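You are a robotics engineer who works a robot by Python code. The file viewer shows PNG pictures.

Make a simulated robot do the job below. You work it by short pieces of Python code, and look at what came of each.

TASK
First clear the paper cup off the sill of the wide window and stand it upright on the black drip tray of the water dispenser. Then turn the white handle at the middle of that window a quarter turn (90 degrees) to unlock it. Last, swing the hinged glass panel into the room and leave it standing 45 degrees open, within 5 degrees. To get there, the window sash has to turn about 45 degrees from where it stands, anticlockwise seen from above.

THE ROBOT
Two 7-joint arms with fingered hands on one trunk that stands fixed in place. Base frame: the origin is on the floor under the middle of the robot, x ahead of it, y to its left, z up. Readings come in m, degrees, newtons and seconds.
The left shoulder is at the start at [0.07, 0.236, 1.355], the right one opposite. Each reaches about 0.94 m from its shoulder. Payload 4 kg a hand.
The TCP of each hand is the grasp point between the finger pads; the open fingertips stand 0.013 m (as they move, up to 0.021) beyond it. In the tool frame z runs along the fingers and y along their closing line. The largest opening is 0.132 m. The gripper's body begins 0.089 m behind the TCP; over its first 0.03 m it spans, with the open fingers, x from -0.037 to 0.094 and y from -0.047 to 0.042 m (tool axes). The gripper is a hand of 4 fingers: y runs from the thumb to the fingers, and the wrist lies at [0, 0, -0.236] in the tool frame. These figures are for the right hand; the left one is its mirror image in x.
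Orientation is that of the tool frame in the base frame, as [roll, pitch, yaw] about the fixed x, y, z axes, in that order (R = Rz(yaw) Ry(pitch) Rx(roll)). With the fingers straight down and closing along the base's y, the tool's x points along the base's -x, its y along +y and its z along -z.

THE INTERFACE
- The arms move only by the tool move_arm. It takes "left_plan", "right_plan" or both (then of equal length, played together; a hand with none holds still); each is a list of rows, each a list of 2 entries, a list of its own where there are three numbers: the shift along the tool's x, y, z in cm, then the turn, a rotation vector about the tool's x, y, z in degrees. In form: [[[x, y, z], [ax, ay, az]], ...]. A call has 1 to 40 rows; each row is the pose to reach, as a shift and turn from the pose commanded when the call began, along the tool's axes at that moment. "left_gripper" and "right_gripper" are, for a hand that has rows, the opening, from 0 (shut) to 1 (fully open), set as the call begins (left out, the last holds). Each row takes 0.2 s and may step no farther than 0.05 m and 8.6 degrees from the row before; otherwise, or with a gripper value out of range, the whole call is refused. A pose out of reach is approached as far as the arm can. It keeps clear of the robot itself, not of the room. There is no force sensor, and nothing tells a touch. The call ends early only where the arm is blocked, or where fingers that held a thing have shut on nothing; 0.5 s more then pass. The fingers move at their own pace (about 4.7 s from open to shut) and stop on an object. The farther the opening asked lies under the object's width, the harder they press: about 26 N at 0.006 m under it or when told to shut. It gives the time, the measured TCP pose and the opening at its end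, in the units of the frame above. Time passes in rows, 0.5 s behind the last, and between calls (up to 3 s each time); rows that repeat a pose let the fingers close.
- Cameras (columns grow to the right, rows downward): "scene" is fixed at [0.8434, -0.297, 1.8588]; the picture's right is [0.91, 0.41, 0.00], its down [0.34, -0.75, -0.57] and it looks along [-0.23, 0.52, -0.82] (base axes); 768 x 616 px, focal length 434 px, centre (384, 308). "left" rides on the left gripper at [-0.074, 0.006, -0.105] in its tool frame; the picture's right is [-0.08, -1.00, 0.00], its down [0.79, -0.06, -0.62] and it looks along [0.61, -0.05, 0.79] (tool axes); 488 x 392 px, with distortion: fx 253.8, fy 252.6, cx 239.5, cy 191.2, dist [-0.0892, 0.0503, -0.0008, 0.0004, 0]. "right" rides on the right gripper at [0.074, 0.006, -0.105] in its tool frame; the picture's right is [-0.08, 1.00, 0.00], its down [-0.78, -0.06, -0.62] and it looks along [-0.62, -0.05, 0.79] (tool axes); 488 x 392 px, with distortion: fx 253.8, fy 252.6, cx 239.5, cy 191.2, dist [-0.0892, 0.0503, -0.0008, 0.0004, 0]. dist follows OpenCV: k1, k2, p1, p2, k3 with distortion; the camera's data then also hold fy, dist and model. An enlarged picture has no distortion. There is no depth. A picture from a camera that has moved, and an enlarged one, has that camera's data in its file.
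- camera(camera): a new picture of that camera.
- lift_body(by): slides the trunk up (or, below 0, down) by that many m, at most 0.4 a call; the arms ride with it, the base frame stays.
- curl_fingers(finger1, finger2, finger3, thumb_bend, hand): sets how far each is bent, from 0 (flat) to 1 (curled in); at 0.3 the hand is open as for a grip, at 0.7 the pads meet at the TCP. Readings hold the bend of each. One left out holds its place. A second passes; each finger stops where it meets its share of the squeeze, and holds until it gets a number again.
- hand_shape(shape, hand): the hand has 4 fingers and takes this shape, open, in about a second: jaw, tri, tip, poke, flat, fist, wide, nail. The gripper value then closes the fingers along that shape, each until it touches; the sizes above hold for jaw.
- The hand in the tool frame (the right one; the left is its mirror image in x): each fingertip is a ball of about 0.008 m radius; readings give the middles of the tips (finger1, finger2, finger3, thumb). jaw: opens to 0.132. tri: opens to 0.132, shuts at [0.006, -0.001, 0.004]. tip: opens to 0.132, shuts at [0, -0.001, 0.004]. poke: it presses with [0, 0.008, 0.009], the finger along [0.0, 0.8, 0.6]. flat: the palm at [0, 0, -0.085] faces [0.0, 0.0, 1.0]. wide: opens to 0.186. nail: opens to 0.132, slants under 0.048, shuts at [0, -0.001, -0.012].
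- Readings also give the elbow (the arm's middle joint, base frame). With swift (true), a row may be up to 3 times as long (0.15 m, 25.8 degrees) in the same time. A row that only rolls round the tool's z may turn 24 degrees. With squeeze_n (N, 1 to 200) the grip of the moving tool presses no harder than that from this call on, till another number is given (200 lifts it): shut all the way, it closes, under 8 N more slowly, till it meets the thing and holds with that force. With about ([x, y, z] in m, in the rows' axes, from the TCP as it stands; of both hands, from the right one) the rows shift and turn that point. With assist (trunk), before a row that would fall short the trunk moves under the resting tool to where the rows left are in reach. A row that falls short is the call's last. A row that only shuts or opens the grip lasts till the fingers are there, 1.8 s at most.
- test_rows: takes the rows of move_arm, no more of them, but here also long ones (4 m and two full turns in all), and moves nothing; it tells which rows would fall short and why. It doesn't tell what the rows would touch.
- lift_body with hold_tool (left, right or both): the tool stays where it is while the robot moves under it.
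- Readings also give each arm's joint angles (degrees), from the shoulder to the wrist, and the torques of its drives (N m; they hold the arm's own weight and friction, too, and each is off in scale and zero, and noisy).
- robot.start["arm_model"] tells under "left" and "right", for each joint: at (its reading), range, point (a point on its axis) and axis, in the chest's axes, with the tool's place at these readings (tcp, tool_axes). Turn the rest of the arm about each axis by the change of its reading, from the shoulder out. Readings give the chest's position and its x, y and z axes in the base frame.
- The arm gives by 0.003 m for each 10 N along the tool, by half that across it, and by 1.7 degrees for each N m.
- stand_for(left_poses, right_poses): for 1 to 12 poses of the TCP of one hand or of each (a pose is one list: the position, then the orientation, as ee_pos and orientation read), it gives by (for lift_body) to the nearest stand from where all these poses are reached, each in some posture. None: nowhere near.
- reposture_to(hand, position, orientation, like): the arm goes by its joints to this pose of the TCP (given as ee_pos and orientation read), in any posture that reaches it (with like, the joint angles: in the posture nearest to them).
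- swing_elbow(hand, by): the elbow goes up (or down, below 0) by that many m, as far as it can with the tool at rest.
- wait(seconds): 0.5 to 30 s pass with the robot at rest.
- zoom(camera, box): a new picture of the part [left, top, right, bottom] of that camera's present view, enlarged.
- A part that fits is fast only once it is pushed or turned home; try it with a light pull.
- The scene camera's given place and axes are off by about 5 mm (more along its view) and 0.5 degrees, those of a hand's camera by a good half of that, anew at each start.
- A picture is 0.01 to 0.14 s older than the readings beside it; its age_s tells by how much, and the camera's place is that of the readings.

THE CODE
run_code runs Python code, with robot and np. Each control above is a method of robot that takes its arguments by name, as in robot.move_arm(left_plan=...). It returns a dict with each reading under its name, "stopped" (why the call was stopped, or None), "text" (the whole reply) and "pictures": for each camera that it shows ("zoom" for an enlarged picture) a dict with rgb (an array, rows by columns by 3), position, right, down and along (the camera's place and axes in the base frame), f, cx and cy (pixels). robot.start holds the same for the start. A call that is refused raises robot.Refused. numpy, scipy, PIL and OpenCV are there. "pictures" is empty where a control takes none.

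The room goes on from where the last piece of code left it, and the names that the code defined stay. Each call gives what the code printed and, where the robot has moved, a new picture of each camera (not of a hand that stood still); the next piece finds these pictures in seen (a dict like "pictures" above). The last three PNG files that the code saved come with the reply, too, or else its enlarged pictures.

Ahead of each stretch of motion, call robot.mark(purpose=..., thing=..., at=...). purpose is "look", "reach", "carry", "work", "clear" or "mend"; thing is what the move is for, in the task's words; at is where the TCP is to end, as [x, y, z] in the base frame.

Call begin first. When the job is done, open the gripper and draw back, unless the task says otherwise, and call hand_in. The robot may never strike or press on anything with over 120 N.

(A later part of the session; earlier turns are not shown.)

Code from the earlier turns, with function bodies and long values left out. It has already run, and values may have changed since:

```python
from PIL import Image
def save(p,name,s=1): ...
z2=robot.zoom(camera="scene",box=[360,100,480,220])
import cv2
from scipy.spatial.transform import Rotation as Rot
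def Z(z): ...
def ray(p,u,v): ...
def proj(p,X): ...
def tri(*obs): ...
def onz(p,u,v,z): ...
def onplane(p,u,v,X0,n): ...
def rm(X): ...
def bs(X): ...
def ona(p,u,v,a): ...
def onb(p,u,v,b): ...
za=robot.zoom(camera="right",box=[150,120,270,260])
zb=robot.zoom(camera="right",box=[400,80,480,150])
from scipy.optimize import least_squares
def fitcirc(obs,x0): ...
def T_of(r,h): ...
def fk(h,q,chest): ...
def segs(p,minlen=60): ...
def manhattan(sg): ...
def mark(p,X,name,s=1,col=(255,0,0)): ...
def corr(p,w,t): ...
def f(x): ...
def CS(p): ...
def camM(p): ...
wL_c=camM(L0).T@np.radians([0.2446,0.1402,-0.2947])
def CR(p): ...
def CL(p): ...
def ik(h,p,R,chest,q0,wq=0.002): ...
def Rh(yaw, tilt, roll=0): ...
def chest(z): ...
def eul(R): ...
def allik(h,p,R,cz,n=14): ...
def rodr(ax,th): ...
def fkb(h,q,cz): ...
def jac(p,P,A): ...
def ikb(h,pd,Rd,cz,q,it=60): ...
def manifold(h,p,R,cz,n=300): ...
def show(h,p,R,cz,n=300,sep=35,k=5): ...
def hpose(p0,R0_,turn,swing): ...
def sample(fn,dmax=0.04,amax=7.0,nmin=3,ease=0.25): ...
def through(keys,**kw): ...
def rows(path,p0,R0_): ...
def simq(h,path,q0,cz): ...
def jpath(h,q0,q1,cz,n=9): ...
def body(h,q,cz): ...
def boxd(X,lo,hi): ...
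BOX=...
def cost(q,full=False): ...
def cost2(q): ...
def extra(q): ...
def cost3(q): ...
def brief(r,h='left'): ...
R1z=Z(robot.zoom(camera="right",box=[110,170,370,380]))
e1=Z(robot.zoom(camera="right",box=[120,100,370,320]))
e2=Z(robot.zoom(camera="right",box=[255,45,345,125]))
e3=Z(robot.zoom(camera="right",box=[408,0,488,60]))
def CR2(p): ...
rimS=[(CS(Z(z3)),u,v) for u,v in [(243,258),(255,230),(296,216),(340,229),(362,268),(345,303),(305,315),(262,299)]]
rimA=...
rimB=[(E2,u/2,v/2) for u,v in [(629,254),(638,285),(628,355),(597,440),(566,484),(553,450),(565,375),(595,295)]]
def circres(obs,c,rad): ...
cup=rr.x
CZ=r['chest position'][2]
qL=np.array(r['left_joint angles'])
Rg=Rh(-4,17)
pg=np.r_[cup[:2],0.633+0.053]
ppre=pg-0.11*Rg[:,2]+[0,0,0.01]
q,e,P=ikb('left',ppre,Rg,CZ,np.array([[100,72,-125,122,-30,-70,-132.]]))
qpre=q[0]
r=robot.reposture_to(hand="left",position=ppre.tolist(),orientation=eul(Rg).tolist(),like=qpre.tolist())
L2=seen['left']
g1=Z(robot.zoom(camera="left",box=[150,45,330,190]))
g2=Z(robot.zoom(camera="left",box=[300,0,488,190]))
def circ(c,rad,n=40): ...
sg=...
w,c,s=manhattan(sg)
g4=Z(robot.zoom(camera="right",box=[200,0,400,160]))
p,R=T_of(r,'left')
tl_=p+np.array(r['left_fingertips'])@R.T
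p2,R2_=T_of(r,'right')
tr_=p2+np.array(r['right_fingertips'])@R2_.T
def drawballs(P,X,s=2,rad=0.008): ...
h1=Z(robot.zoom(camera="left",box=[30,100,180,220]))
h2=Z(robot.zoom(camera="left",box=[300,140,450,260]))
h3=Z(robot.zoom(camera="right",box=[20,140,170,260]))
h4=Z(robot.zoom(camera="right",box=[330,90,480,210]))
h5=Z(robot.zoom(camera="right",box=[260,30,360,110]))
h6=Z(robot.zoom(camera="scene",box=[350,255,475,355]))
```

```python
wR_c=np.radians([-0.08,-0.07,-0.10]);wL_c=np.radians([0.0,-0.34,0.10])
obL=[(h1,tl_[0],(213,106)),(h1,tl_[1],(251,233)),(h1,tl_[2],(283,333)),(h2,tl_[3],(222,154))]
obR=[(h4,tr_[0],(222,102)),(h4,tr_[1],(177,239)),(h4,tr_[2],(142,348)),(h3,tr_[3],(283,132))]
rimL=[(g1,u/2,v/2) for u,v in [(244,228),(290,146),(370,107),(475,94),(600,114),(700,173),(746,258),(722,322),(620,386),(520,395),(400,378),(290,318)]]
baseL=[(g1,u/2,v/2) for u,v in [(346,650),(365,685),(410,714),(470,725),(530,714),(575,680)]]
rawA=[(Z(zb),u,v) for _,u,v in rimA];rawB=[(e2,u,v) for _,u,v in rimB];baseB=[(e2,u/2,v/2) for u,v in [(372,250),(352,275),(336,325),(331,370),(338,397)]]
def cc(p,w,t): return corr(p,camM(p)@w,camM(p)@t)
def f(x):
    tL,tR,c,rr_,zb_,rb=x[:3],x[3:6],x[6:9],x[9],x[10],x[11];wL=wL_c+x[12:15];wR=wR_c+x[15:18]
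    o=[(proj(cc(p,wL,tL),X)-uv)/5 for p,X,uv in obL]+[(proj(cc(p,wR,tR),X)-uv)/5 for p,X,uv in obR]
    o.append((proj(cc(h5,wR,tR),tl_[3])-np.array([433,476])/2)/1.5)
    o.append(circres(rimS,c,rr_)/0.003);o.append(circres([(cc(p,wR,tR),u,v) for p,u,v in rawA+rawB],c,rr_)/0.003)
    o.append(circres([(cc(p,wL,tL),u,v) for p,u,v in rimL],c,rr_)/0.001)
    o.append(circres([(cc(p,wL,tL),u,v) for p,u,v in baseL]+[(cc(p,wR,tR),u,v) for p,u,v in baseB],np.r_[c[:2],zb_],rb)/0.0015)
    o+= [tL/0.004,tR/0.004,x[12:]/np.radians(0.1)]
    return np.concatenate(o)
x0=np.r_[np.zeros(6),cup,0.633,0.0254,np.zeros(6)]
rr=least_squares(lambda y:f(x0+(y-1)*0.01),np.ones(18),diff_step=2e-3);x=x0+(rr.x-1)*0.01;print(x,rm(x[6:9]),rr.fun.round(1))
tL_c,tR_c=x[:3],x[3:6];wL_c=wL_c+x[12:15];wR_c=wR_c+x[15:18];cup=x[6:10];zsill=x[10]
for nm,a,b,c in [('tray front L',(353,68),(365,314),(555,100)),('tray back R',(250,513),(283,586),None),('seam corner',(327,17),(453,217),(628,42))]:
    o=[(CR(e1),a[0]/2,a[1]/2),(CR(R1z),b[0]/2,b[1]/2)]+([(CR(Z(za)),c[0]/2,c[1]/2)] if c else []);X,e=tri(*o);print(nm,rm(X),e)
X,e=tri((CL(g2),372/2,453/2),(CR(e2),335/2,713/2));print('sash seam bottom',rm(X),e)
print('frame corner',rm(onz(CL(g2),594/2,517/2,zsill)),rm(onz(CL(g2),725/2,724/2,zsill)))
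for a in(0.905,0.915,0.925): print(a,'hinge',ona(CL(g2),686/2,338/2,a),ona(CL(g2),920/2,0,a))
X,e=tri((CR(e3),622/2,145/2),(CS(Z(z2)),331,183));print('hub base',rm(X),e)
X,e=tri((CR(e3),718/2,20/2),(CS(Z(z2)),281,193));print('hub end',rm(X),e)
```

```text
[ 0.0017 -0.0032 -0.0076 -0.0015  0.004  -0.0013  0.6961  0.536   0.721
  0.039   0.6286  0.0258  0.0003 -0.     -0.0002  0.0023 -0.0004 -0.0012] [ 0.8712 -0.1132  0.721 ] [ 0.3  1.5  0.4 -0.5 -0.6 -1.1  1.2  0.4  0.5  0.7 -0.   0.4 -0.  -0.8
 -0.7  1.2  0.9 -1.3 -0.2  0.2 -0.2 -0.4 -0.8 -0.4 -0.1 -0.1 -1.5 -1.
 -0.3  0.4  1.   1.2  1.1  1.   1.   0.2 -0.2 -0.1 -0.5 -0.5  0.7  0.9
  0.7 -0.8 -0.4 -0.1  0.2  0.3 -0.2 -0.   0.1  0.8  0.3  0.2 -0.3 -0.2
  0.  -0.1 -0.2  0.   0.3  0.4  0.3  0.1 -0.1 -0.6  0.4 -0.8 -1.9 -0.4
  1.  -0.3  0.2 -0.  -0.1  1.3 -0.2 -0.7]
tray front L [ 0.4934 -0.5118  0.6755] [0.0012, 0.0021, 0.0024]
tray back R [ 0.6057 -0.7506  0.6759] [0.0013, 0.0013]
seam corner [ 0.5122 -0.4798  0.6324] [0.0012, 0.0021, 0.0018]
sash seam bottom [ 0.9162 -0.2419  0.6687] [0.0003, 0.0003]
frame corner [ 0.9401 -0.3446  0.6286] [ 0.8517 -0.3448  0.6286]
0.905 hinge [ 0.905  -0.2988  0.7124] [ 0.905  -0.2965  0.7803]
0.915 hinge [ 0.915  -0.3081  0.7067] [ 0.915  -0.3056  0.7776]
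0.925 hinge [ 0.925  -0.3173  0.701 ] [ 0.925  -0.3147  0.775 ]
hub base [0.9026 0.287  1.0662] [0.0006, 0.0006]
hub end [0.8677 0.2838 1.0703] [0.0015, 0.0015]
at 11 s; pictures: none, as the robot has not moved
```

```python
CMD={'left':(ppre.copy(),Rg.copy())}
def go(path,h='left',grip=None,**kw):
    a={h+'_plan':rows(path,*CMD[h])}
    if grip is not None: a[h+'_gripper']=grip
    r=robot.move_arm(**a,**kw)
    CMD[h]=path[-1] if r['stopped'] is None else T_of(r,h)
    p,R=T_of(r,h);brief(r,h);print(' err',rm(p-path[-1][0]),Rot.from_matrix(path[-1][1].T@R).as_rotvec(degrees=True))
    return r
def test(path,h='left'):
    t=robot.test_rows(**{h+'_plan':rows(path,*CMD[h])});print(len(path),t['text']);return t['text'].startswith('every row')
pg=bs([0.8695,-0.1125,0.684])
path=through([CMD['left'],(pg,Rg)],dmax=0.022)
if test(path):
    robot.mark(purpose="reach",thing="paper cup",at=pg.tolist())
    r=go(path,grip=0.8)
    print(r['left_fingertips'])
    save(Z(robot.zoom(camera="scene",box=[380,255,505,355])),'a.png');save(Z(robot.zoom(camera="right",box=[240,20,380,130])),'b.png',2)
```

```text
7 every row is in reach
left fingertips at the last pose, as now bent (base frame): [[0.654, 0.599, 0.705], [0.649, 0.594, 0.683], [0.644, 0.59, 0.661], [0.747, 0.481, 0.683]]
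stopped None t 13.3 left room [ 0.8688 -0.1136  0.6837] eul [179.4, 72.8, -139.6] open 0.105 
 q [98.9, 57.8, -131.2, 95.0, -22.7, -67.2, -125.2] tau [16.81, -2.44, 7.87, -1.0, 0.98, -0.77, -0.19] 
 elb [0.2754, 0.5168, 0.9753] chest [0.0048, 0.0004, 0.9643] bend [0.39, 0.39, 0.39, 0.39]
 err [-0.0007 -0.0011 -0.0003] [-0.0265  0.1991  0.1775]
[[-0.0229, 0.0599, 0.0061], [-0.0001, 0.06, 0.0056], [0.0229, 0.0592, 0.0068], [-0.0004, -0.0596, 0.0049]]
at 13 s; pictures: scene, left, a.png, b.png
```

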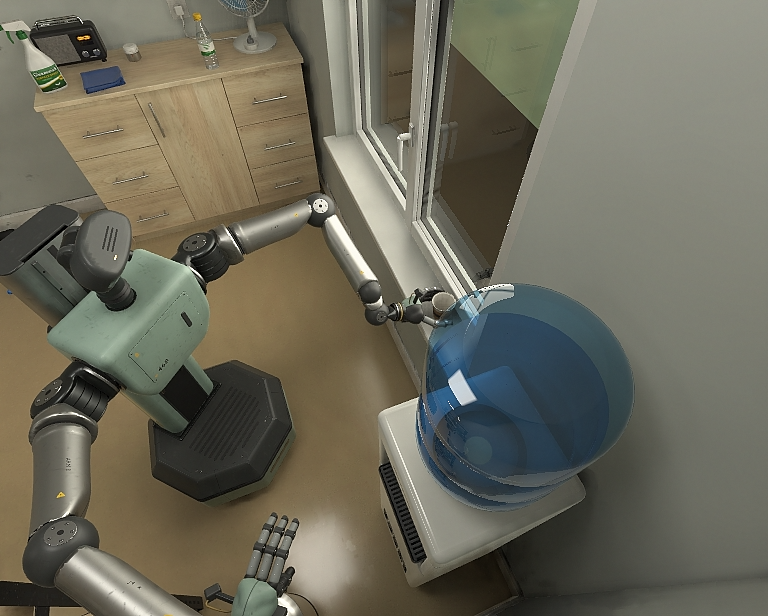

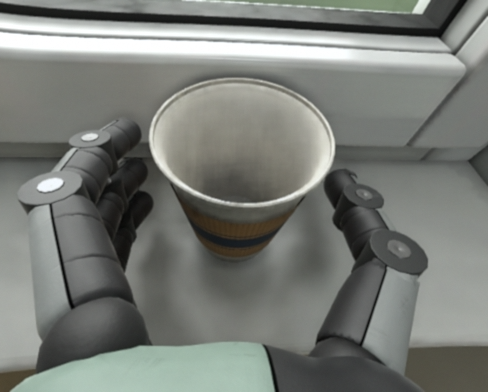

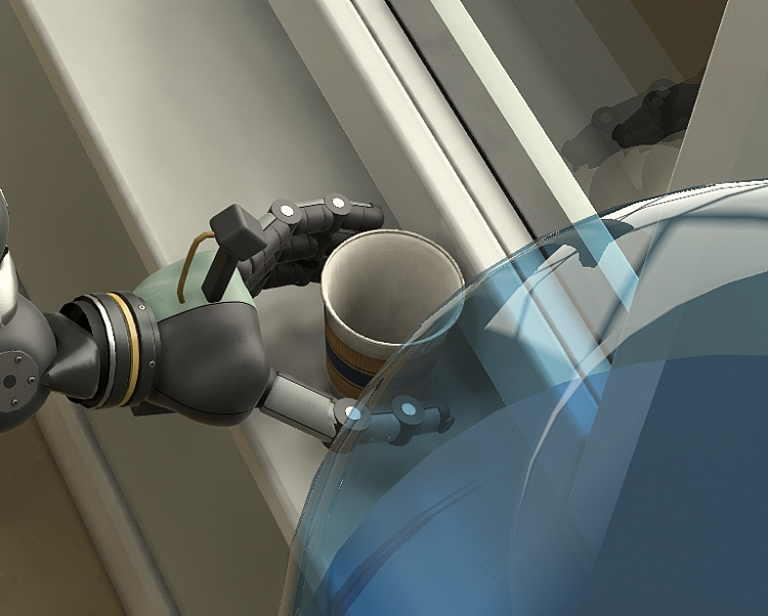

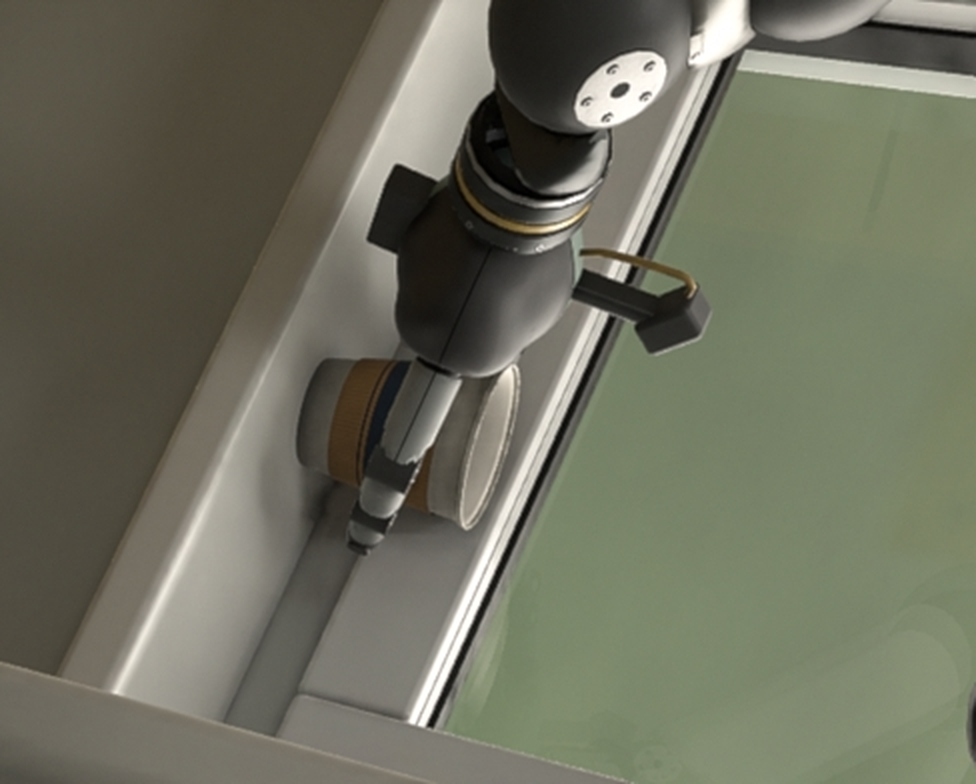

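```python
pg=bs([0.8755,-0.1115,0.684])
path=through([CMD['left'],(pg,Rg)],nmin=2)+[(pg,Rg)]*2
r=go(path,grip=0.0,squeeze_n=7);print(r['left_fingertips'])
save(Z(robot.zoom(camera="scene",box=[380,255,505,355])),'a.png');save(Z(robot.zoom(camera="right",box=[240,20,380,130])),'b.png',2)
```

```text
stopped None t 14.5 left room [ 0.876  -0.1125  0.6837] eul [179.3, 72.9, -139.8] open 0.0851 
 q [97.2, 58.9, -129.1, 94.1, -19.6, -66.6, -129.4] tau [16.71, -1.55, 8.15, -0.91, 1.05, -0.77, -0.17] 
 elb [0.2716, 0.5194, 0.9706] chest [0.0048, 0.0004, 0.964] bend [0.46, 0.46, 0.46, 0.43]
 err [ 0.0005 -0.001  -0.0003] [0.0648 0.0986 0.2352]
[[-0.0229, 0.0479, 0.0051], [0.0003, 0.0478, 0.0051], [0.0228, 0.0482, 0.0046], [-0.0002, -0.0535, 0.0045]]
at 15 s; pictures: scene, left, a.png, b.png
```

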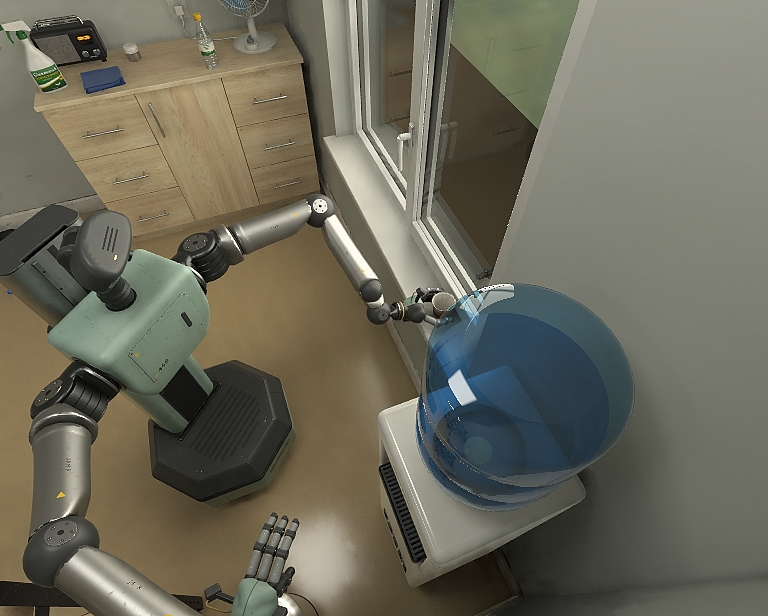

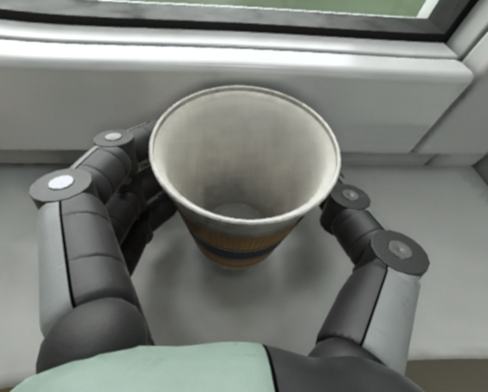

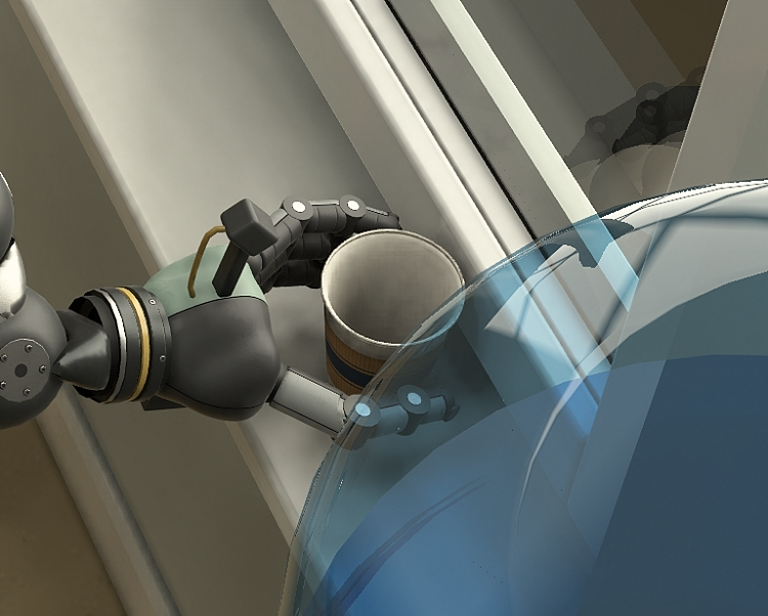

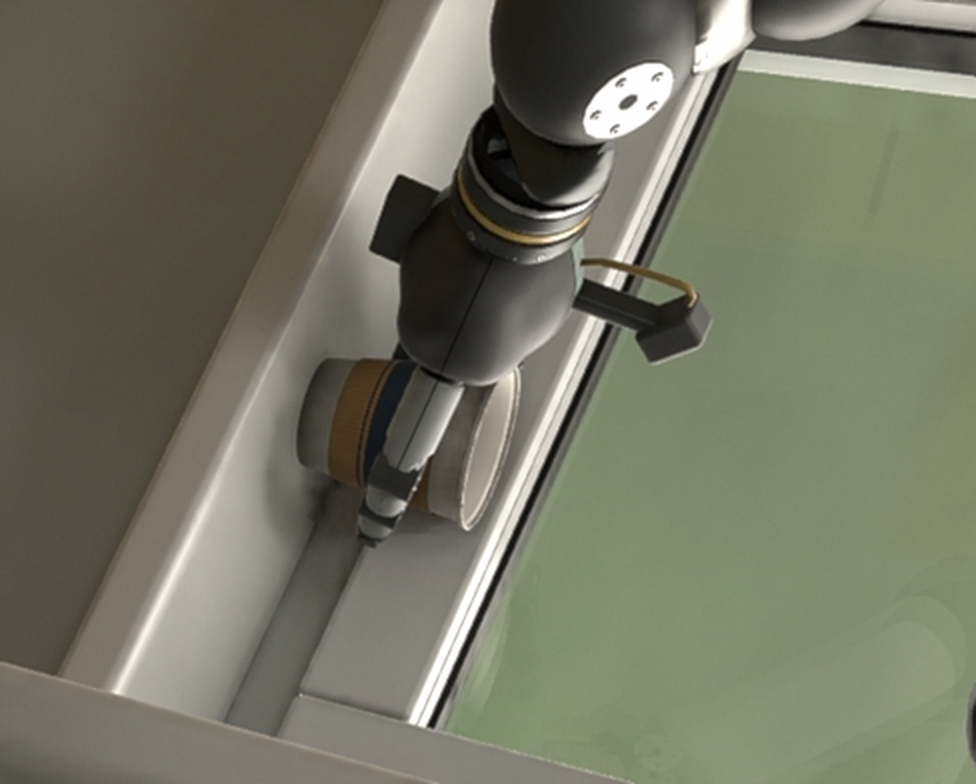

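```python
r=go([(pg,Rg)],grip=0.0,squeeze_n=7);print(r['left_fingertips']);rgrasp=r
save(Z(robot.zoom(camera="scene",box=[380,255,505,355])),'a.png');save(Z(robot.zoom(camera="right",box=[240,20,380,130])),'b.png',2)
```

```text
stopped None t 16.1 left room [ 0.876  -0.1126  0.6836] eul [179.3, 72.8, -139.7] open 0.0562 
 q [97.2, 58.9, -129.0, 94.1, -19.6, -66.6, -129.4] tau [16.47, -1.92, 8.3, -0.99, 1.0, -0.82, -0.15] 
 elb [0.2716, 0.5194, 0.9706] chest [0.0048, 0.0004, 0.964] bend [0.55, 0.55, 0.56, 0.5]
 err [ 0.0005 -0.0011 -0.0004] [-0.0309  0.1987  0.207 ]
[[-0.0233, 0.0326, 0.0053], [0.0001, 0.032, 0.0045], [0.0229, 0.0305, 0.005], [0.0001, -0.0422, 0.0023]]
at 16 s; pictures: scene, left, a.png, b.png
```

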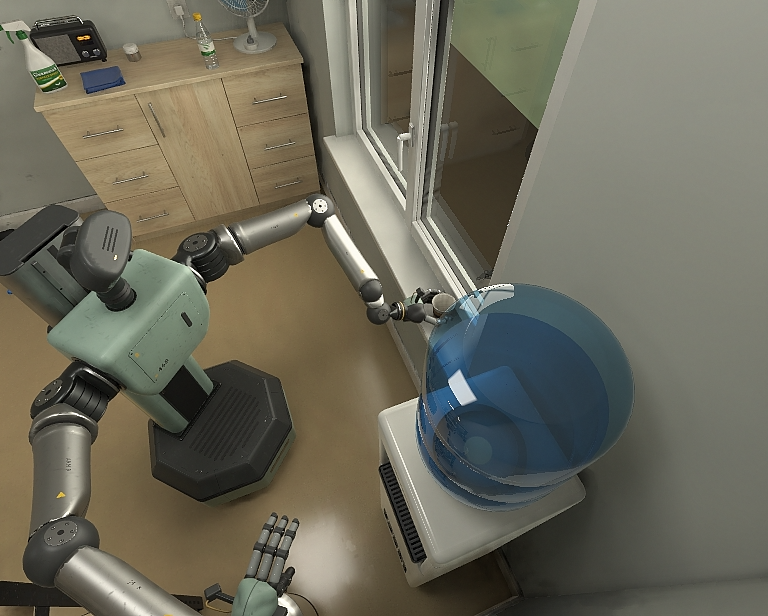

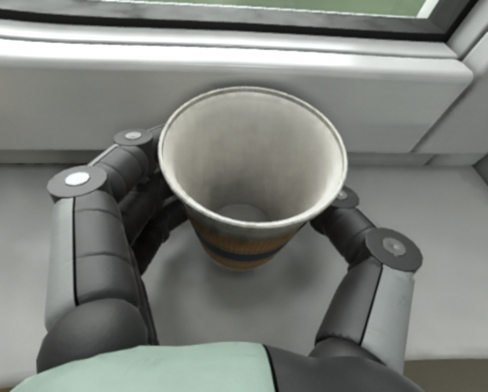

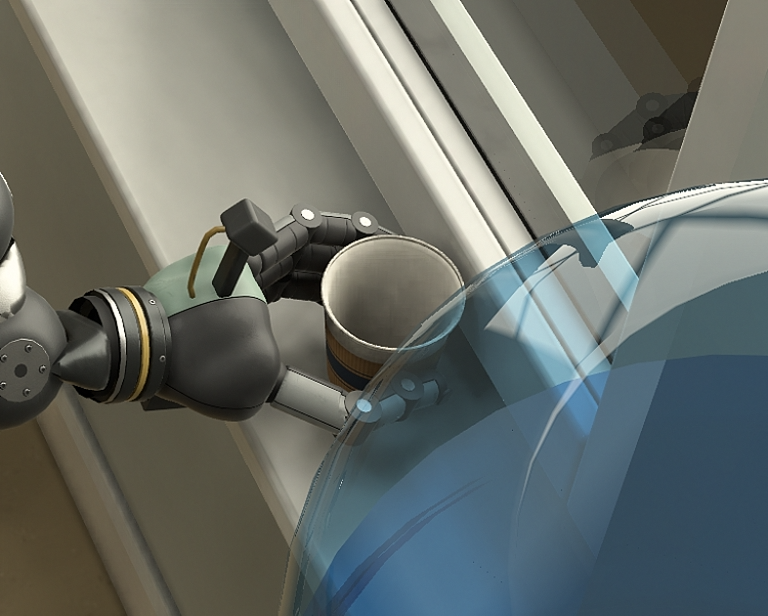

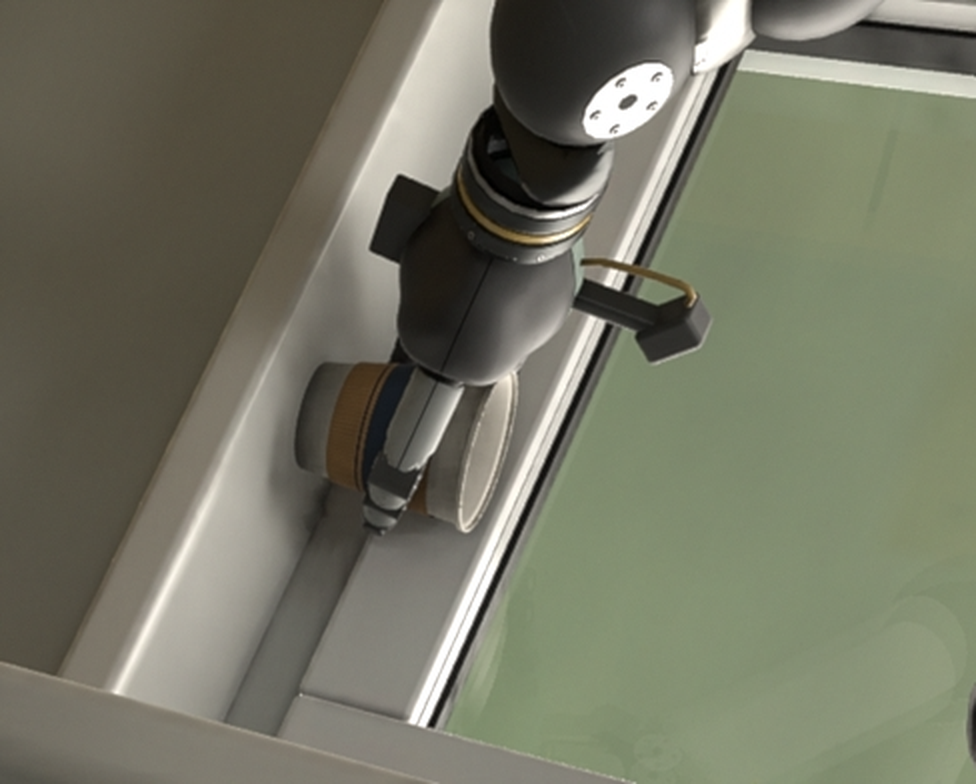

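```python
Lg=seen['left']
Rpl=Rh(-28,17)
off=Rg.T@(bs([0.871,-0.117,0.684])-pg)
ppl=bs([0.538,-0.630,0.7295])-Rpl@off
keys=[(pg,Rg),(bs([0.866,-0.1115,0.71]),Rg),(bs([0.76,-0.135,0.75]),Rh(-14,17)),(bs([0.50,-0.33,0.755]),Rh(-46,17)),(bs([0.405,-0.49,0.755]),Rh(-44,17)),(bs([0.425,-0.585,0.752]),Rh(-35,17))]
path=through(keys,dmax=0.036)
path2=through([keys[-1],(ppl+[0,0,0.015],Rpl),(ppl,Rpl)],dmax=0.03)
sq=simq('left',path+path2,r['left_joint angles'],CZ)
B,rad=body('left',np.array([s[0] for s in sq]),CZ);BR,radR=body('right',np.array(r['right_joint angles']),CZ)
for i in range(0,len(sq),2):
    print(i,sq[i][0].round(),round(sq[i][1],4),'disp %.3f'%(boxd(rm(B[i]),*BOX['disp'])-rad).min(),'cup %.3f'%(boxd(rm((path+path2)[i][0]),*BOX['disp'])-0.04),'right %.3f'%(np.linalg.norm(B[i][:,None]-BR[0][None],axis=2)-rad[:,None]-radR[None]).min())
test(path+path2)
```

```text
0 [  97.   59. -129.   95.  -20.  -67. -129.] 0.0 disp 0.271 cup 0.319 right 0.584
2 [  98.   61. -126.   97.  -24.  -68. -129.] 0.0 disp 0.271 cup 0.319 right 0.575
4 [ 103.   65. -127.  105.  -25.  -70. -132.] 0.0 disp 0.268 cup 0.315 right 0.560
6 [ 105.   68. -126.  116.  -27.  -73. -133.] 0.0 disp 0.256 cup 0.303 right 0.535
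8 [ 110.   67. -133.  126.  -24.  -77. -134.] 0.0 disp 0.235 cup 0.279 right 0.510
10 [ 110.   62. -134.  132.  -22.  -80. -134.] 0.0 disp 0.204 cup 0.245 right 0.483
12 [ 104.   57. -128.  135.  -19.  -83. -138.] 0.0 disp 0.166 cup 0.203 right 0.426
14 [  98.   51. -122.  135.  -16.  -85. -143.] 0.0 disp 0.124 cup 0.155 right 0.366
16 [  93.   44. -116.  133.  -13.  -85. -148.] 0.0 disp 0.087 cup 0.104 right 0.309
18 [  80.   34. -103.  127.   -8.  -92. -161.] 0.0 disp 0.081 cup 0.056 right 0.251
20 [  75.   23.  -98.  117.   -6.  -95. -167.] 0.0 disp 0.054 cup 0.037 right 0.197
22 [  73.   12.  -94.  104.   -6.  -93. -169.] 0.0 disp 0.009 cup 0.045 right 0.139
24 [  73.    4.  -92.   90.   -6.  -92. -171.] 0.0 disp 0.001 cup 0.039 right 0.101
26 [  73.   -0.  -91.   81.   -5.  -90. -171.] 0.0 disp -0.006 cup 0.030 right 0.087
28 [  73.   -2.  -91.   78.   -5.  -89. -171.] 0.0 disp -0.009 cup 0.025 right 0.085
30 [  73.   -2.  -90.   73.   -6.  -85. -171.] 0.0 disp -0.038 cup -0.004 right 0.101
32 [  74.   -3.  -89.   63.   -6.  -79. -172.] 0.0 disp -0.087 cup -0.056 right 0.092
34 [  74.   -8.  -89.   49.   -5.  -73. -172.] 0.0 disp -0.121 cup -0.094 right 0.099
36 every row is in reach
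left fingertips at the last pose, as now bent (base frame): [[0.83, -0.024, 0.75], [0.823, -0.026, 0.728], [0.817, -0.029, 0.706], [0.843, -0.098, 0.729]]
at 16 s; pictures: scene
```

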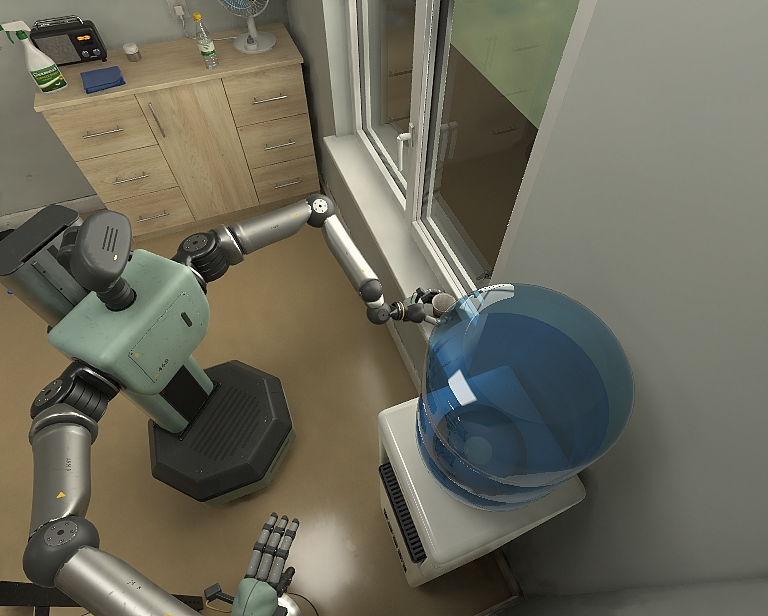

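```python
keys=[(pg,Rg),(bs([0.866,-0.1115,0.71]),Rg),(bs([0.76,-0.135,0.75]),Rh(-14,17)),(bs([0.49,-0.325,0.755]),Rh(-46,17)),(bs([0.392,-0.49,0.755]),Rh(-44,17)),(bs([0.425,-0.588,0.752]),Rh(-35,17))]
path=through(keys,dmax=0.036)
path2=through([keys[-1],(ppl+[0,0,0.015],Rpl),(ppl,Rpl)],dmax=0.03)
if test(path+path2):
    robot.mark(purpose="carry",thing="paper cup",at=ppl.tolist())
    r=go(path);print(r['left_fingertips'])
    k1=Z(robot.zoom(camera="scene",box=[270,400,470,560]));k2=Z(robot.zoom(camera="right",box=[110,60,370,300]));k3=Z(robot.zoom(camera="left",box=[130,60,370,290]))
    save(k1,'a.png');save(k2,'b.png',2);save(k3,'c.png',2)
```

```text
36 every row is in reach
left fingertips at the last pose, as now bent (base frame): [[0.83, -0.024, 0.75], [0.823, -0.026, 0.728], [0.817, -0.029, 0.706], [0.843, -0.098, 0.729]]
stopped None t 23.0 left room [ 0.4265 -0.5885  0.7527] eul [-180.0, 72.9, -170.3] open 0.0545 
 q [74.4, -2.9, -87.7, 75.9, -28.5, -87.9, -151.1] tau [19.86, -2.84, 8.77, 2.65, 1.03, -0.53, -0.13] 
 elb [0.4005, 0.1889, 0.8732] chest [0.0042, -0.0012, 0.9641] bend [0.56, 0.56, 0.56, 0.51]
 err [ 0.0015 -0.0005  0.0007] [0.2868 0.1    0.088 ]
[[-0.0233, 0.0326, 0.0053], [0.0001, 0.032, 0.0045], [0.0229, 0.0305, 0.005], [0.0002, -0.0405, 0.0038]]
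at 23 s; pictures: scene, left, a.png, b.png, c.png
```

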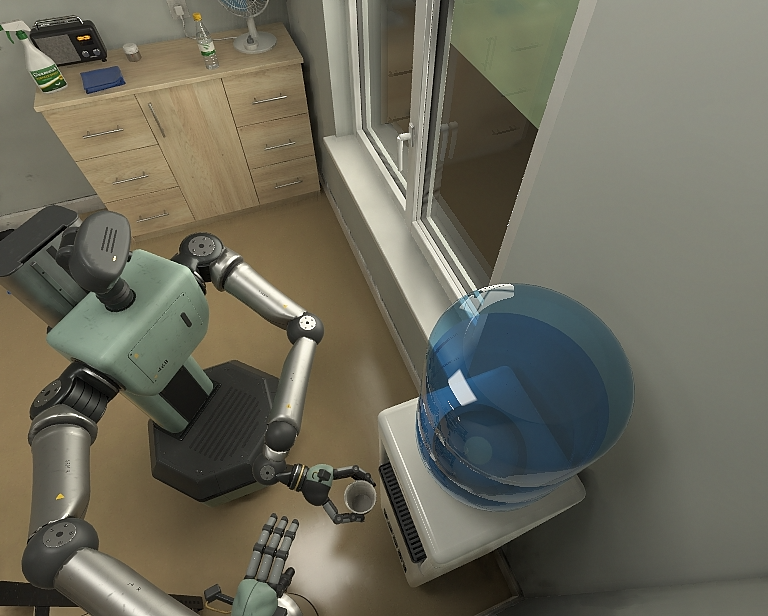

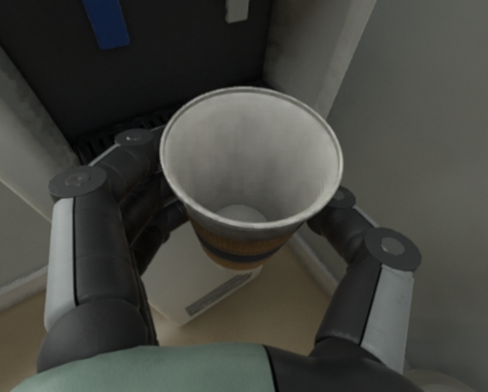

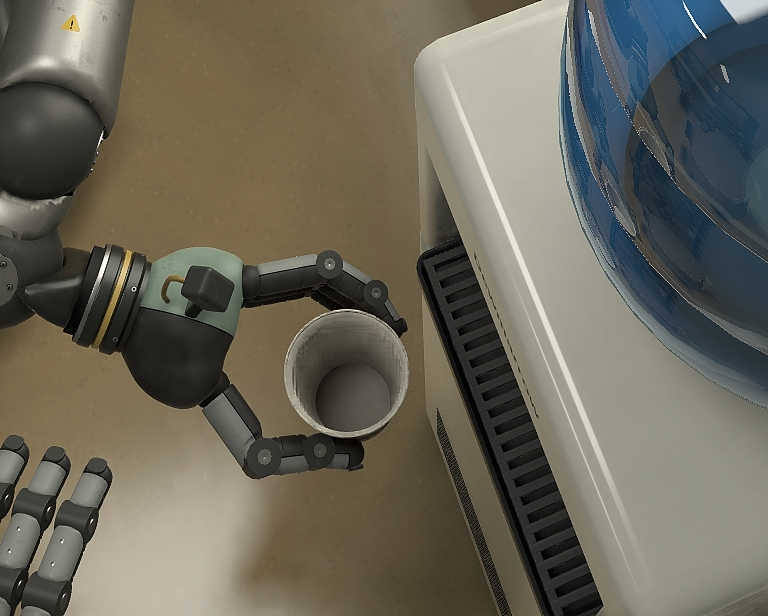

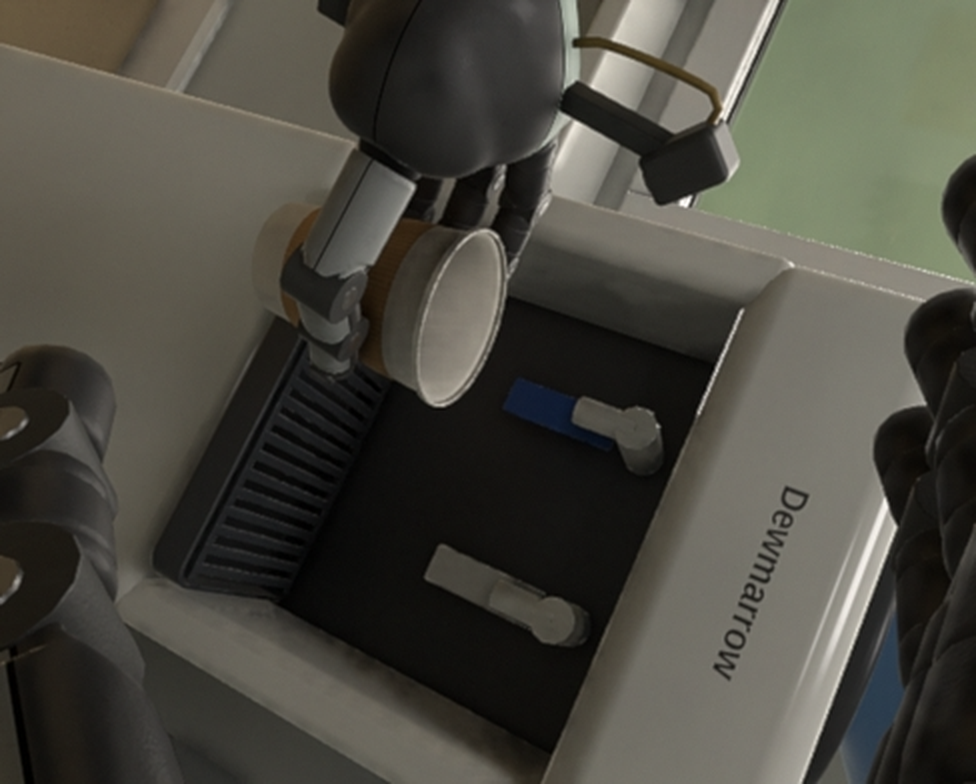

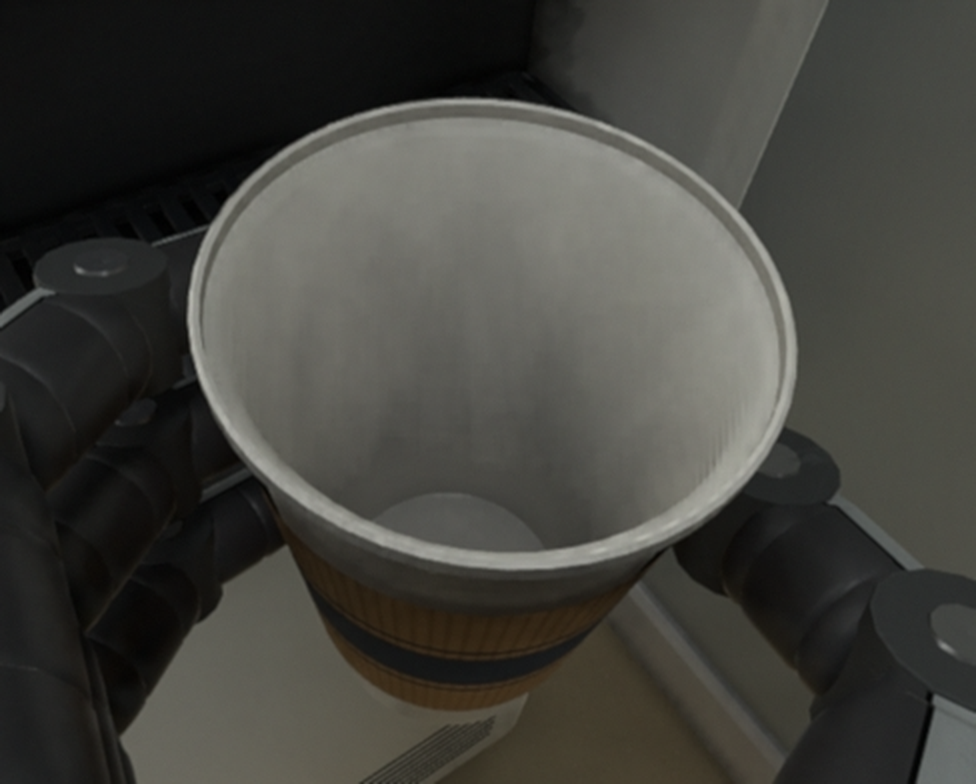

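```python
L3=seen['left']
for nm,a,b in [('blue L',(101,50),(519,378)),('blue R',(130,44),(502,410)),('white L',(227,23),(441,544)),('white R',(247,19),(423,579))]:
    X,e=tri((CL(L3),*a),(CR(k2),b[0]/2,b[1]/2));print(nm,rm(X),e)
X,e=tri((CL(k3),527/2,70/2),(CR(k2),281/2,602/2));print('tray back R',rm(X),e)
ob=[(CS(k1),u,v) for u,v in [(285,373),(347,310),(409,374),(347,438),(303,329),(391,418)]]+[(CR(k2),u/2,v/2) for u,v in [(484,229),(508,268),(497,335),(470,388),(440,407),(415,365),(424,305),(450,250)]]+[(CL(k3),u/2,v/2) for u,v in [(188,320),(270,163),(465,98),(680,163),(797,350),(720,510)]]
rr=least_squares(lambda x:circres(ob,x[:3]-1,0.039),np.r_[bs([0.42,-0.59,0.79])+1],diff_step=1e-5);print(rm(rr.x-1),rr.fun);c2=rr.x-1
ob=[(CR(k2),u/2,v/2) for u,v in [(290,203),(265,222),(253,260),(258,298)]]
rr=least_squares(lambda x:circres(ob,np.r_[c2[:2],x[0]],0.0258),[0.70],diff_step=1e-4);print('base',rr.x,rr.fun)
```

```text
blue L [ 0.5749 -0.5649  0.7669] [0.0013, 0.0013]
blue R [ 0.5762 -0.5871  0.7656] [0.0009, 0.0009]
white L [ 0.5739 -0.6752  0.7671] [0.0011, 0.0011]
white R [ 0.5747 -0.6979  0.7663] [0.0007, 0.0007]
tray back R [ 0.6016 -0.7516  0.6755] [0.0007, 0.0007]
[ 0.418  -0.5877  0.7913] [-0.0013 -0.0021 -0.0022 -0.0038 -0.0009 -0.0031 -0.0025 -0.0006  0.0006
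  0.0015  0.0004 -0.001  -0.0006 -0.0003 -0.0036 -0.0028 -0.0007 -0.0011
 -0.0019 -0.0006]
base [0.7019] [-0.0008  0.0005 -0.0001  0.0002]
at 23 s; pictures: none, as the robot has not moved
```

```python
p,R=T_of(r,'left');off=R.T@np.r_[(c2-p)[:2],0]
Rpl=Rh(-24,17);ppl=bs([0.533,-0.632,0.727])-Rpl@off;print(rm(ppl))
path=through([CMD['left'],(ppl+bs([-0.012,0.002,0.013]),Rpl),(ppl,Rpl)],dmax=0.018,ease=0.35)
if test(path):
    robot.mark(purpose="carry",thing="paper cup",at=ppl.tolist())
    r=go(path);print(r['left_fingertips'])
    k1=Z(robot.zoom(camera="scene",box=[320,440,470,560]));k2=Z(robot.zoom(camera="right",box=[125,110,315,270]));k3=Z(robot.zoom(camera="left",box=[130,60,370,290]))
    save(k1,'a.png');save((255*(k2['rgb']/255.)**0.6).astype(np.uint8),'b.png',2);save(k3,'c.png',2)
```

```text
[ 0.5415 -0.6312  0.727 ]
12 every row is in reach
left fingertips at the last pose, as now bent (base frame): [[0.828, -0.029, 0.748], [0.822, -0.032, 0.726], [0.816, -0.035, 0.704], [0.846, -0.1, 0.726]]
stopped None t 25.9 left room [ 0.5419 -0.6334  0.7267] eul [179.0, 73.0, -160.0] open 0.0497 
 q [77.2, -15.4, -93.7, 36.5, -20.9, -70.5, -152.7] tau [21.43, -2.52, 4.7, 1.31, 1.07, -0.29, -0.08] 
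 elb [0.3876, 0.1143, 0.8913] chest [0.0042, -0.0014, 0.9641] bend [0.57, 0.57, 0.57, 0.52]
 err [ 0.0005 -0.0023 -0.0003] [-0.0437 -0.0026  0.2924]
[[-0.0232, 0.029, 0.0054], [0.0002, 0.0289, 0.0051], [0.0227, 0.0298, 0.0047], [0.0005, -0.0382, 0.0033]]
at 26 s; pictures: scene, left, a.png, b.png, c.png
```

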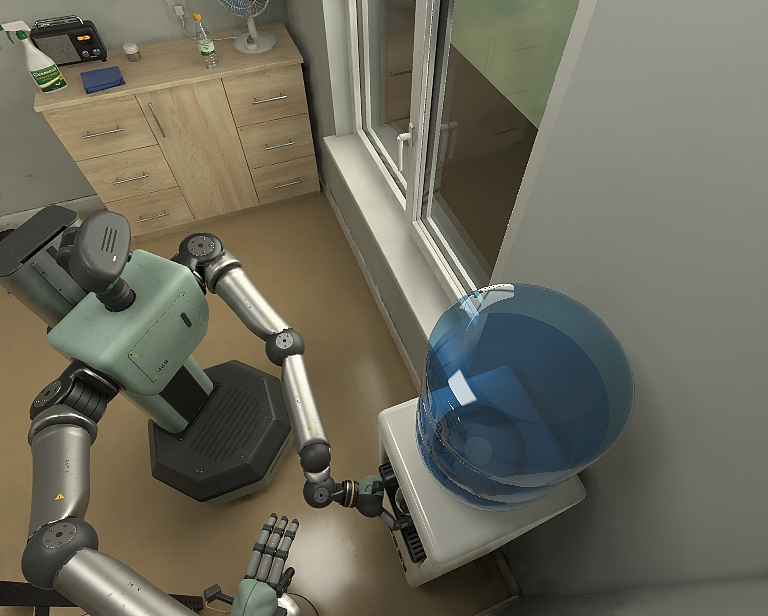

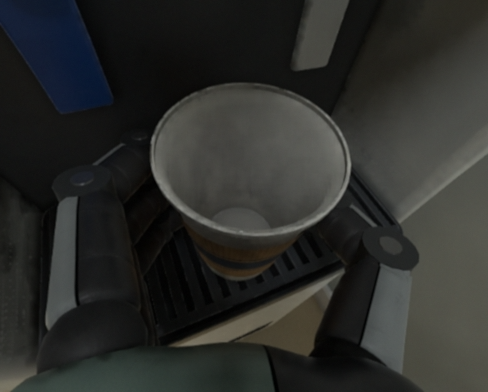

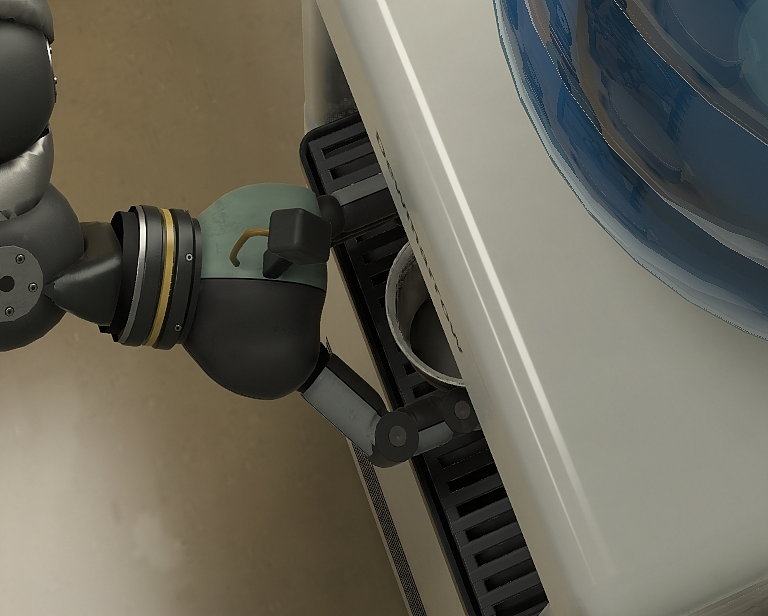

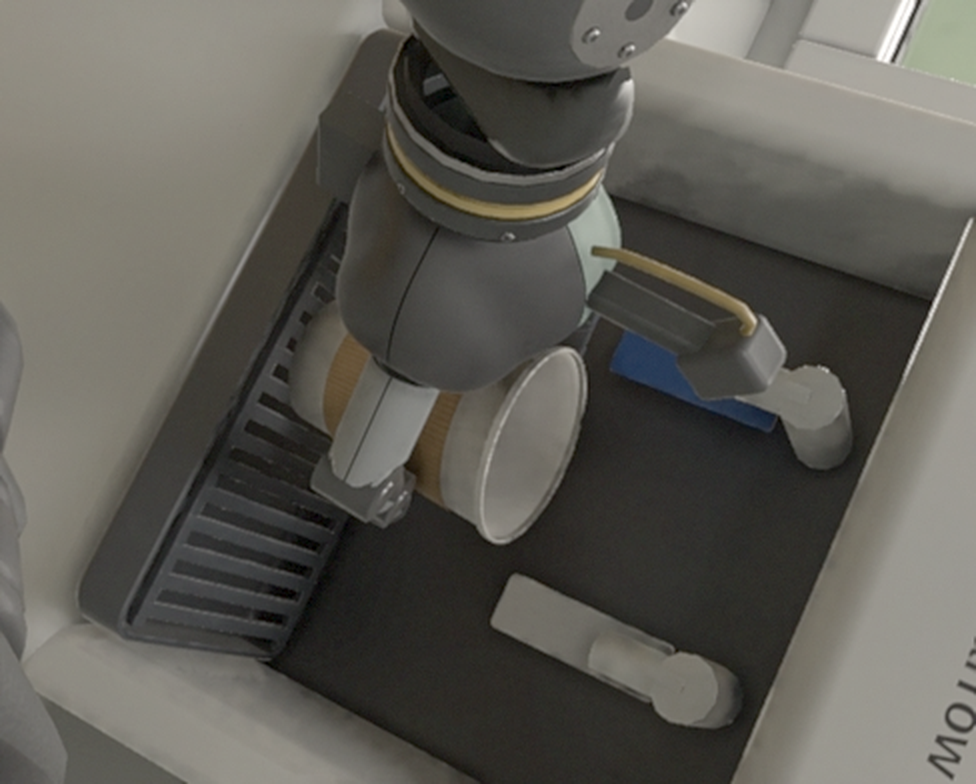

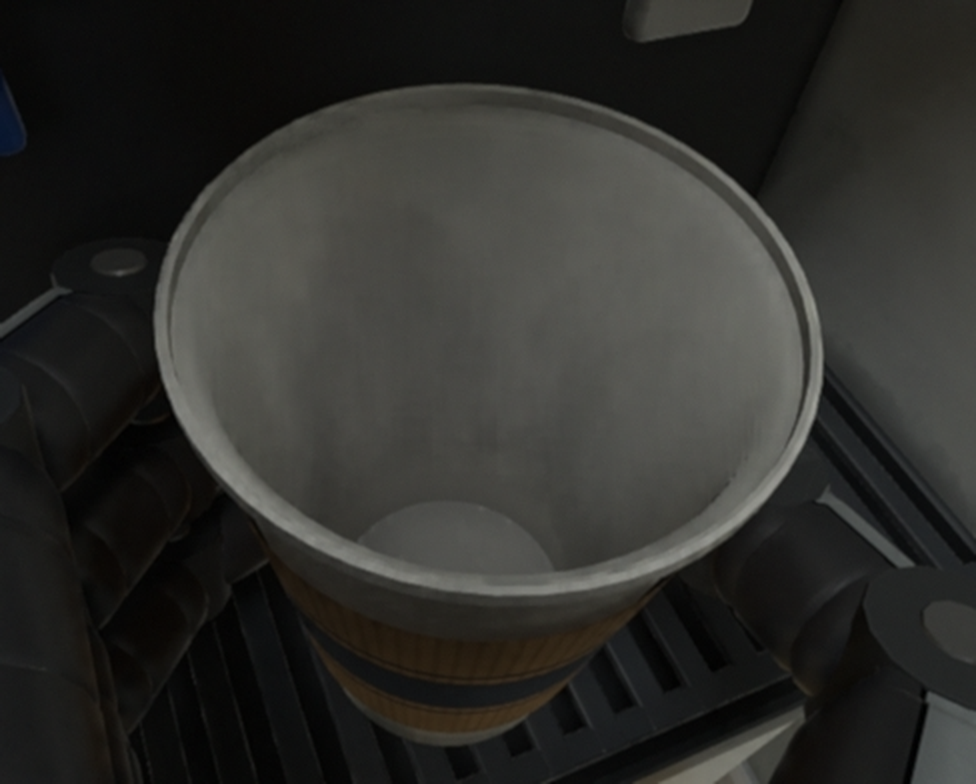

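```python
def circres3(obs,c,n,rad):
    n=n/np.linalg.norm(n);e1_=np.cross(n,[1,0,0]);e1_/=np.linalg.norm(e1_);e2_=np.cross(n,e1_)
    th=np.linspace(0,2*np.pi,1440);X=c+rad*(np.outer(np.cos(th),e1_)+np.outer(np.sin(th),e2_));out=[]
    for p,u,v in obs:
        o,d=ray(p,u,v);V=X-o;dist=np.linalg.norm(V-np.outer(V@d,d),axis=1).min()
        out.append(dist*np.sign(np.linalg.norm(onplane(p,u,v,c,n)-c)-rad))
    return np.array(out)
def fitcup(rim,base,c0):
    def un(y): y=y-1;return c0+y[:3]*0.1,np.r_[y[3:5],1]/np.linalg.norm(np.r_[y[3:5],1]),0.038+y[5]*0.1
    def f(y):
        c,n,ra=un(y);return np.r_[circres3(rim,c,n,ra),circres3(base,c-0.09*n,n,0.0255)]
    rr=least_squares(f,np.ones(6),diff_step=1e-3);c,n,ra=un(rr.x);print('rim',rm(c),'base',rm(c-0.09*n),'axis',rm(n),'r',ra,'res',rr.fun)
rim=[(CS(k1),u,v) for u,v in [(405,243),(386,290),(392,335),(420,372),(460,389)]]+[(CR(k2),u/2,v/2) for u,v in [(562,346),(588,388),(575,460),(540,520),(500,544),(475,500),(488,430),(520,372)]]+[(CL(k3),u/2,v/2) for u,v in [(154,325),(240,158),(465,83),(700,158),(823,360),(740,528),(490,594),(260,522)]]
base=[(CR(k2),u/2,v/2) for u,v in [(330,302),(305,328),(290,370),(294,410)]]+[(CL(k3),u/2,v/2) for u,v in [(385,729),(450,746),(505,735)]]
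fitcup(rim,base,bs([0.53,-0.63,0.77]))
print(rm(onz(CL(k3),620/2,745/2,0.678)),rm(onz(CL(k3),775/2,685/2,0.678)))
```

```text
rim [ 0.527  -0.6305  0.7711] base [ 0.5287 -0.6311  0.6811] axis [-0.0189  0.0061  0.9998] r 0.03708677923152421 res [ 0.0008 -0.0004 -0.001  -0.0015 -0.0014 -0.0006  0.0004  0.0024  0.0024
  0.0015  0.0011  0.002   0.0018 -0.001  -0.0007  0.0006  0.0001 -0.0006
 -0.0001 -0.0003  0.0002  0.0003  0.0006  0.0003  0.0003  0.0007  0.0011
  0.0014]
[ 0.4925 -0.652   0.678 ] [ 0.4912 -0.6868  0.678 ]
at 26 s; pictures: none, as the robot has not moved
```

```python
HINGE=np.array([0.92,-0.312,0]);HUB=np.array([0.869,0.285,1.068])
for uv in [(268,195),(297,215),(266,260),(295,260),(269,358),(292,360),(281,367)]: print(uv,onb(CS(Z(z2)),*uv,0.285))
for rl in (180,):
 for tl in (35,40,45,50):
  for yw in (-10,0,10):
   s=''
   for cz in (1.364,1.42,1.455):
    p,R=hpose(bs(HUB+[0.008,0,-0.07]),Rh(yw,tl,rl),90,46)
    q,m,P=manifold('left',p,R,cz,300);ok=P[:,3,1]>0.22
    if ok.any():
        i=np.argmax(np.where(ok,m,-9));s+=' | %.2f m%2d %s'%(cz,m[i],q[i].round().astype(int))
   print(tl,yw,s)
print(p,p-0.236*R[:,2])
```

```text
(268, 195) [0.8613 0.285  1.0691]
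(297, 215) [0.8808 0.285  1.0508]
(266, 260) [0.8611 0.285  1.0245]
(295, 260) [0.8806 0.285  1.0195]
(269, 358) [0.8651 0.285  0.9512]
(292, 360) [0.8813 0.285  0.9452]
(281, 367) [0.8737 0.285  0.9419]
35 -10  | 1.36 m11 [-34  -1 -24 126  73  20 -14] | 1.42 m 4 [-31   2 -25 114  79  20  -3] | 1.46 m 3 [-29   1 -23 106  80  21   4]
35 0  | 1.36 m 7 [-33   1 -27 132  77  11 -14] | 1.42 m 8 [-33  -1 -24 121  75  13  -4] | 1.46 m 4 [-30   2 -25 113  80  12   3]
35 10  | 1.36 m 5 [-32   0 -29 138  79   3 -16] | 1.42 m 8 [-34   0 -25 128  76   4  -4] | 1.46 m 6 [-32   1 -25 121  77   3   3]
40 -10  | 1.36 m15 [-38   2 -23 128  68  18 -13] | 1.42 m12 [-36   2 -22 117  71  20  -3] | 1.46 m14 [-35  -1 -18 109  69  23   2]
40 0  | 1.36 m 9 [-37   4 -26 134  72  10 -12] | 1.42 m16 [-38   0 -21 124  67  13  -3] | 1.46 m14 [-36   1 -21 116  70  14   3]
40 10  | 1.36 m 4 [-34   7 -31 140  80   1 -12] | 1.42 m14 [-38   1 -23 130  69   3  -1] | 1.46 m15 [-37   1 -21 123  69   5   5]
45 -10  | 1.36 m13 [-40   9 -25 130  70  16 -11] | 1.42 m21 [-40   2 -18 119  62  21  -3] | 1.46 m22 [-39   0 -16 112  62  23   1]
45 0  | 1.36 m 8 [-39  11 -28 136  74   8  -9] | 1.42 m18 [-41   4 -21 125  64  12   0] | 1.46 m22 [-40   1 -17 118  62  15   4]
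45 10  | 1.36 m 3 [-36  15 -33 141  81  -1  -7] | 1.42 m13 [-40   9 -25 130  70   2   3] | 1.46 m20 [-41   3 -20 124  63   5   8]
50 -10  | 1.36 m12 [-42  16 -27 132  71  14  -8] | 1.42 m22 [-43   7 -19 121  62  19  -1] | 1.46 m24 [-41   3 -16 114  58  22   3]
50 0  | 1.36 m 7 [-40  19 -31 137  76   6  -5] | 1.42 m17 [-43  10 -22 126  65  10   3] | 1.46 m22 [-43   4 -17 119  58  14   6]
50 10  | 1.36 m 2 [-38  23 -35 142  81  -2  -2] | 1.42 m12 [-43  13 -24 131  66   2   7] | 1.46 m19 [-43  10 -21 124  63   4  12]
[0.345  0.3777 1.068 ] [0.1668 0.2252 1.0943]
at 26 s; pictures: none, as the robot has not moved
```

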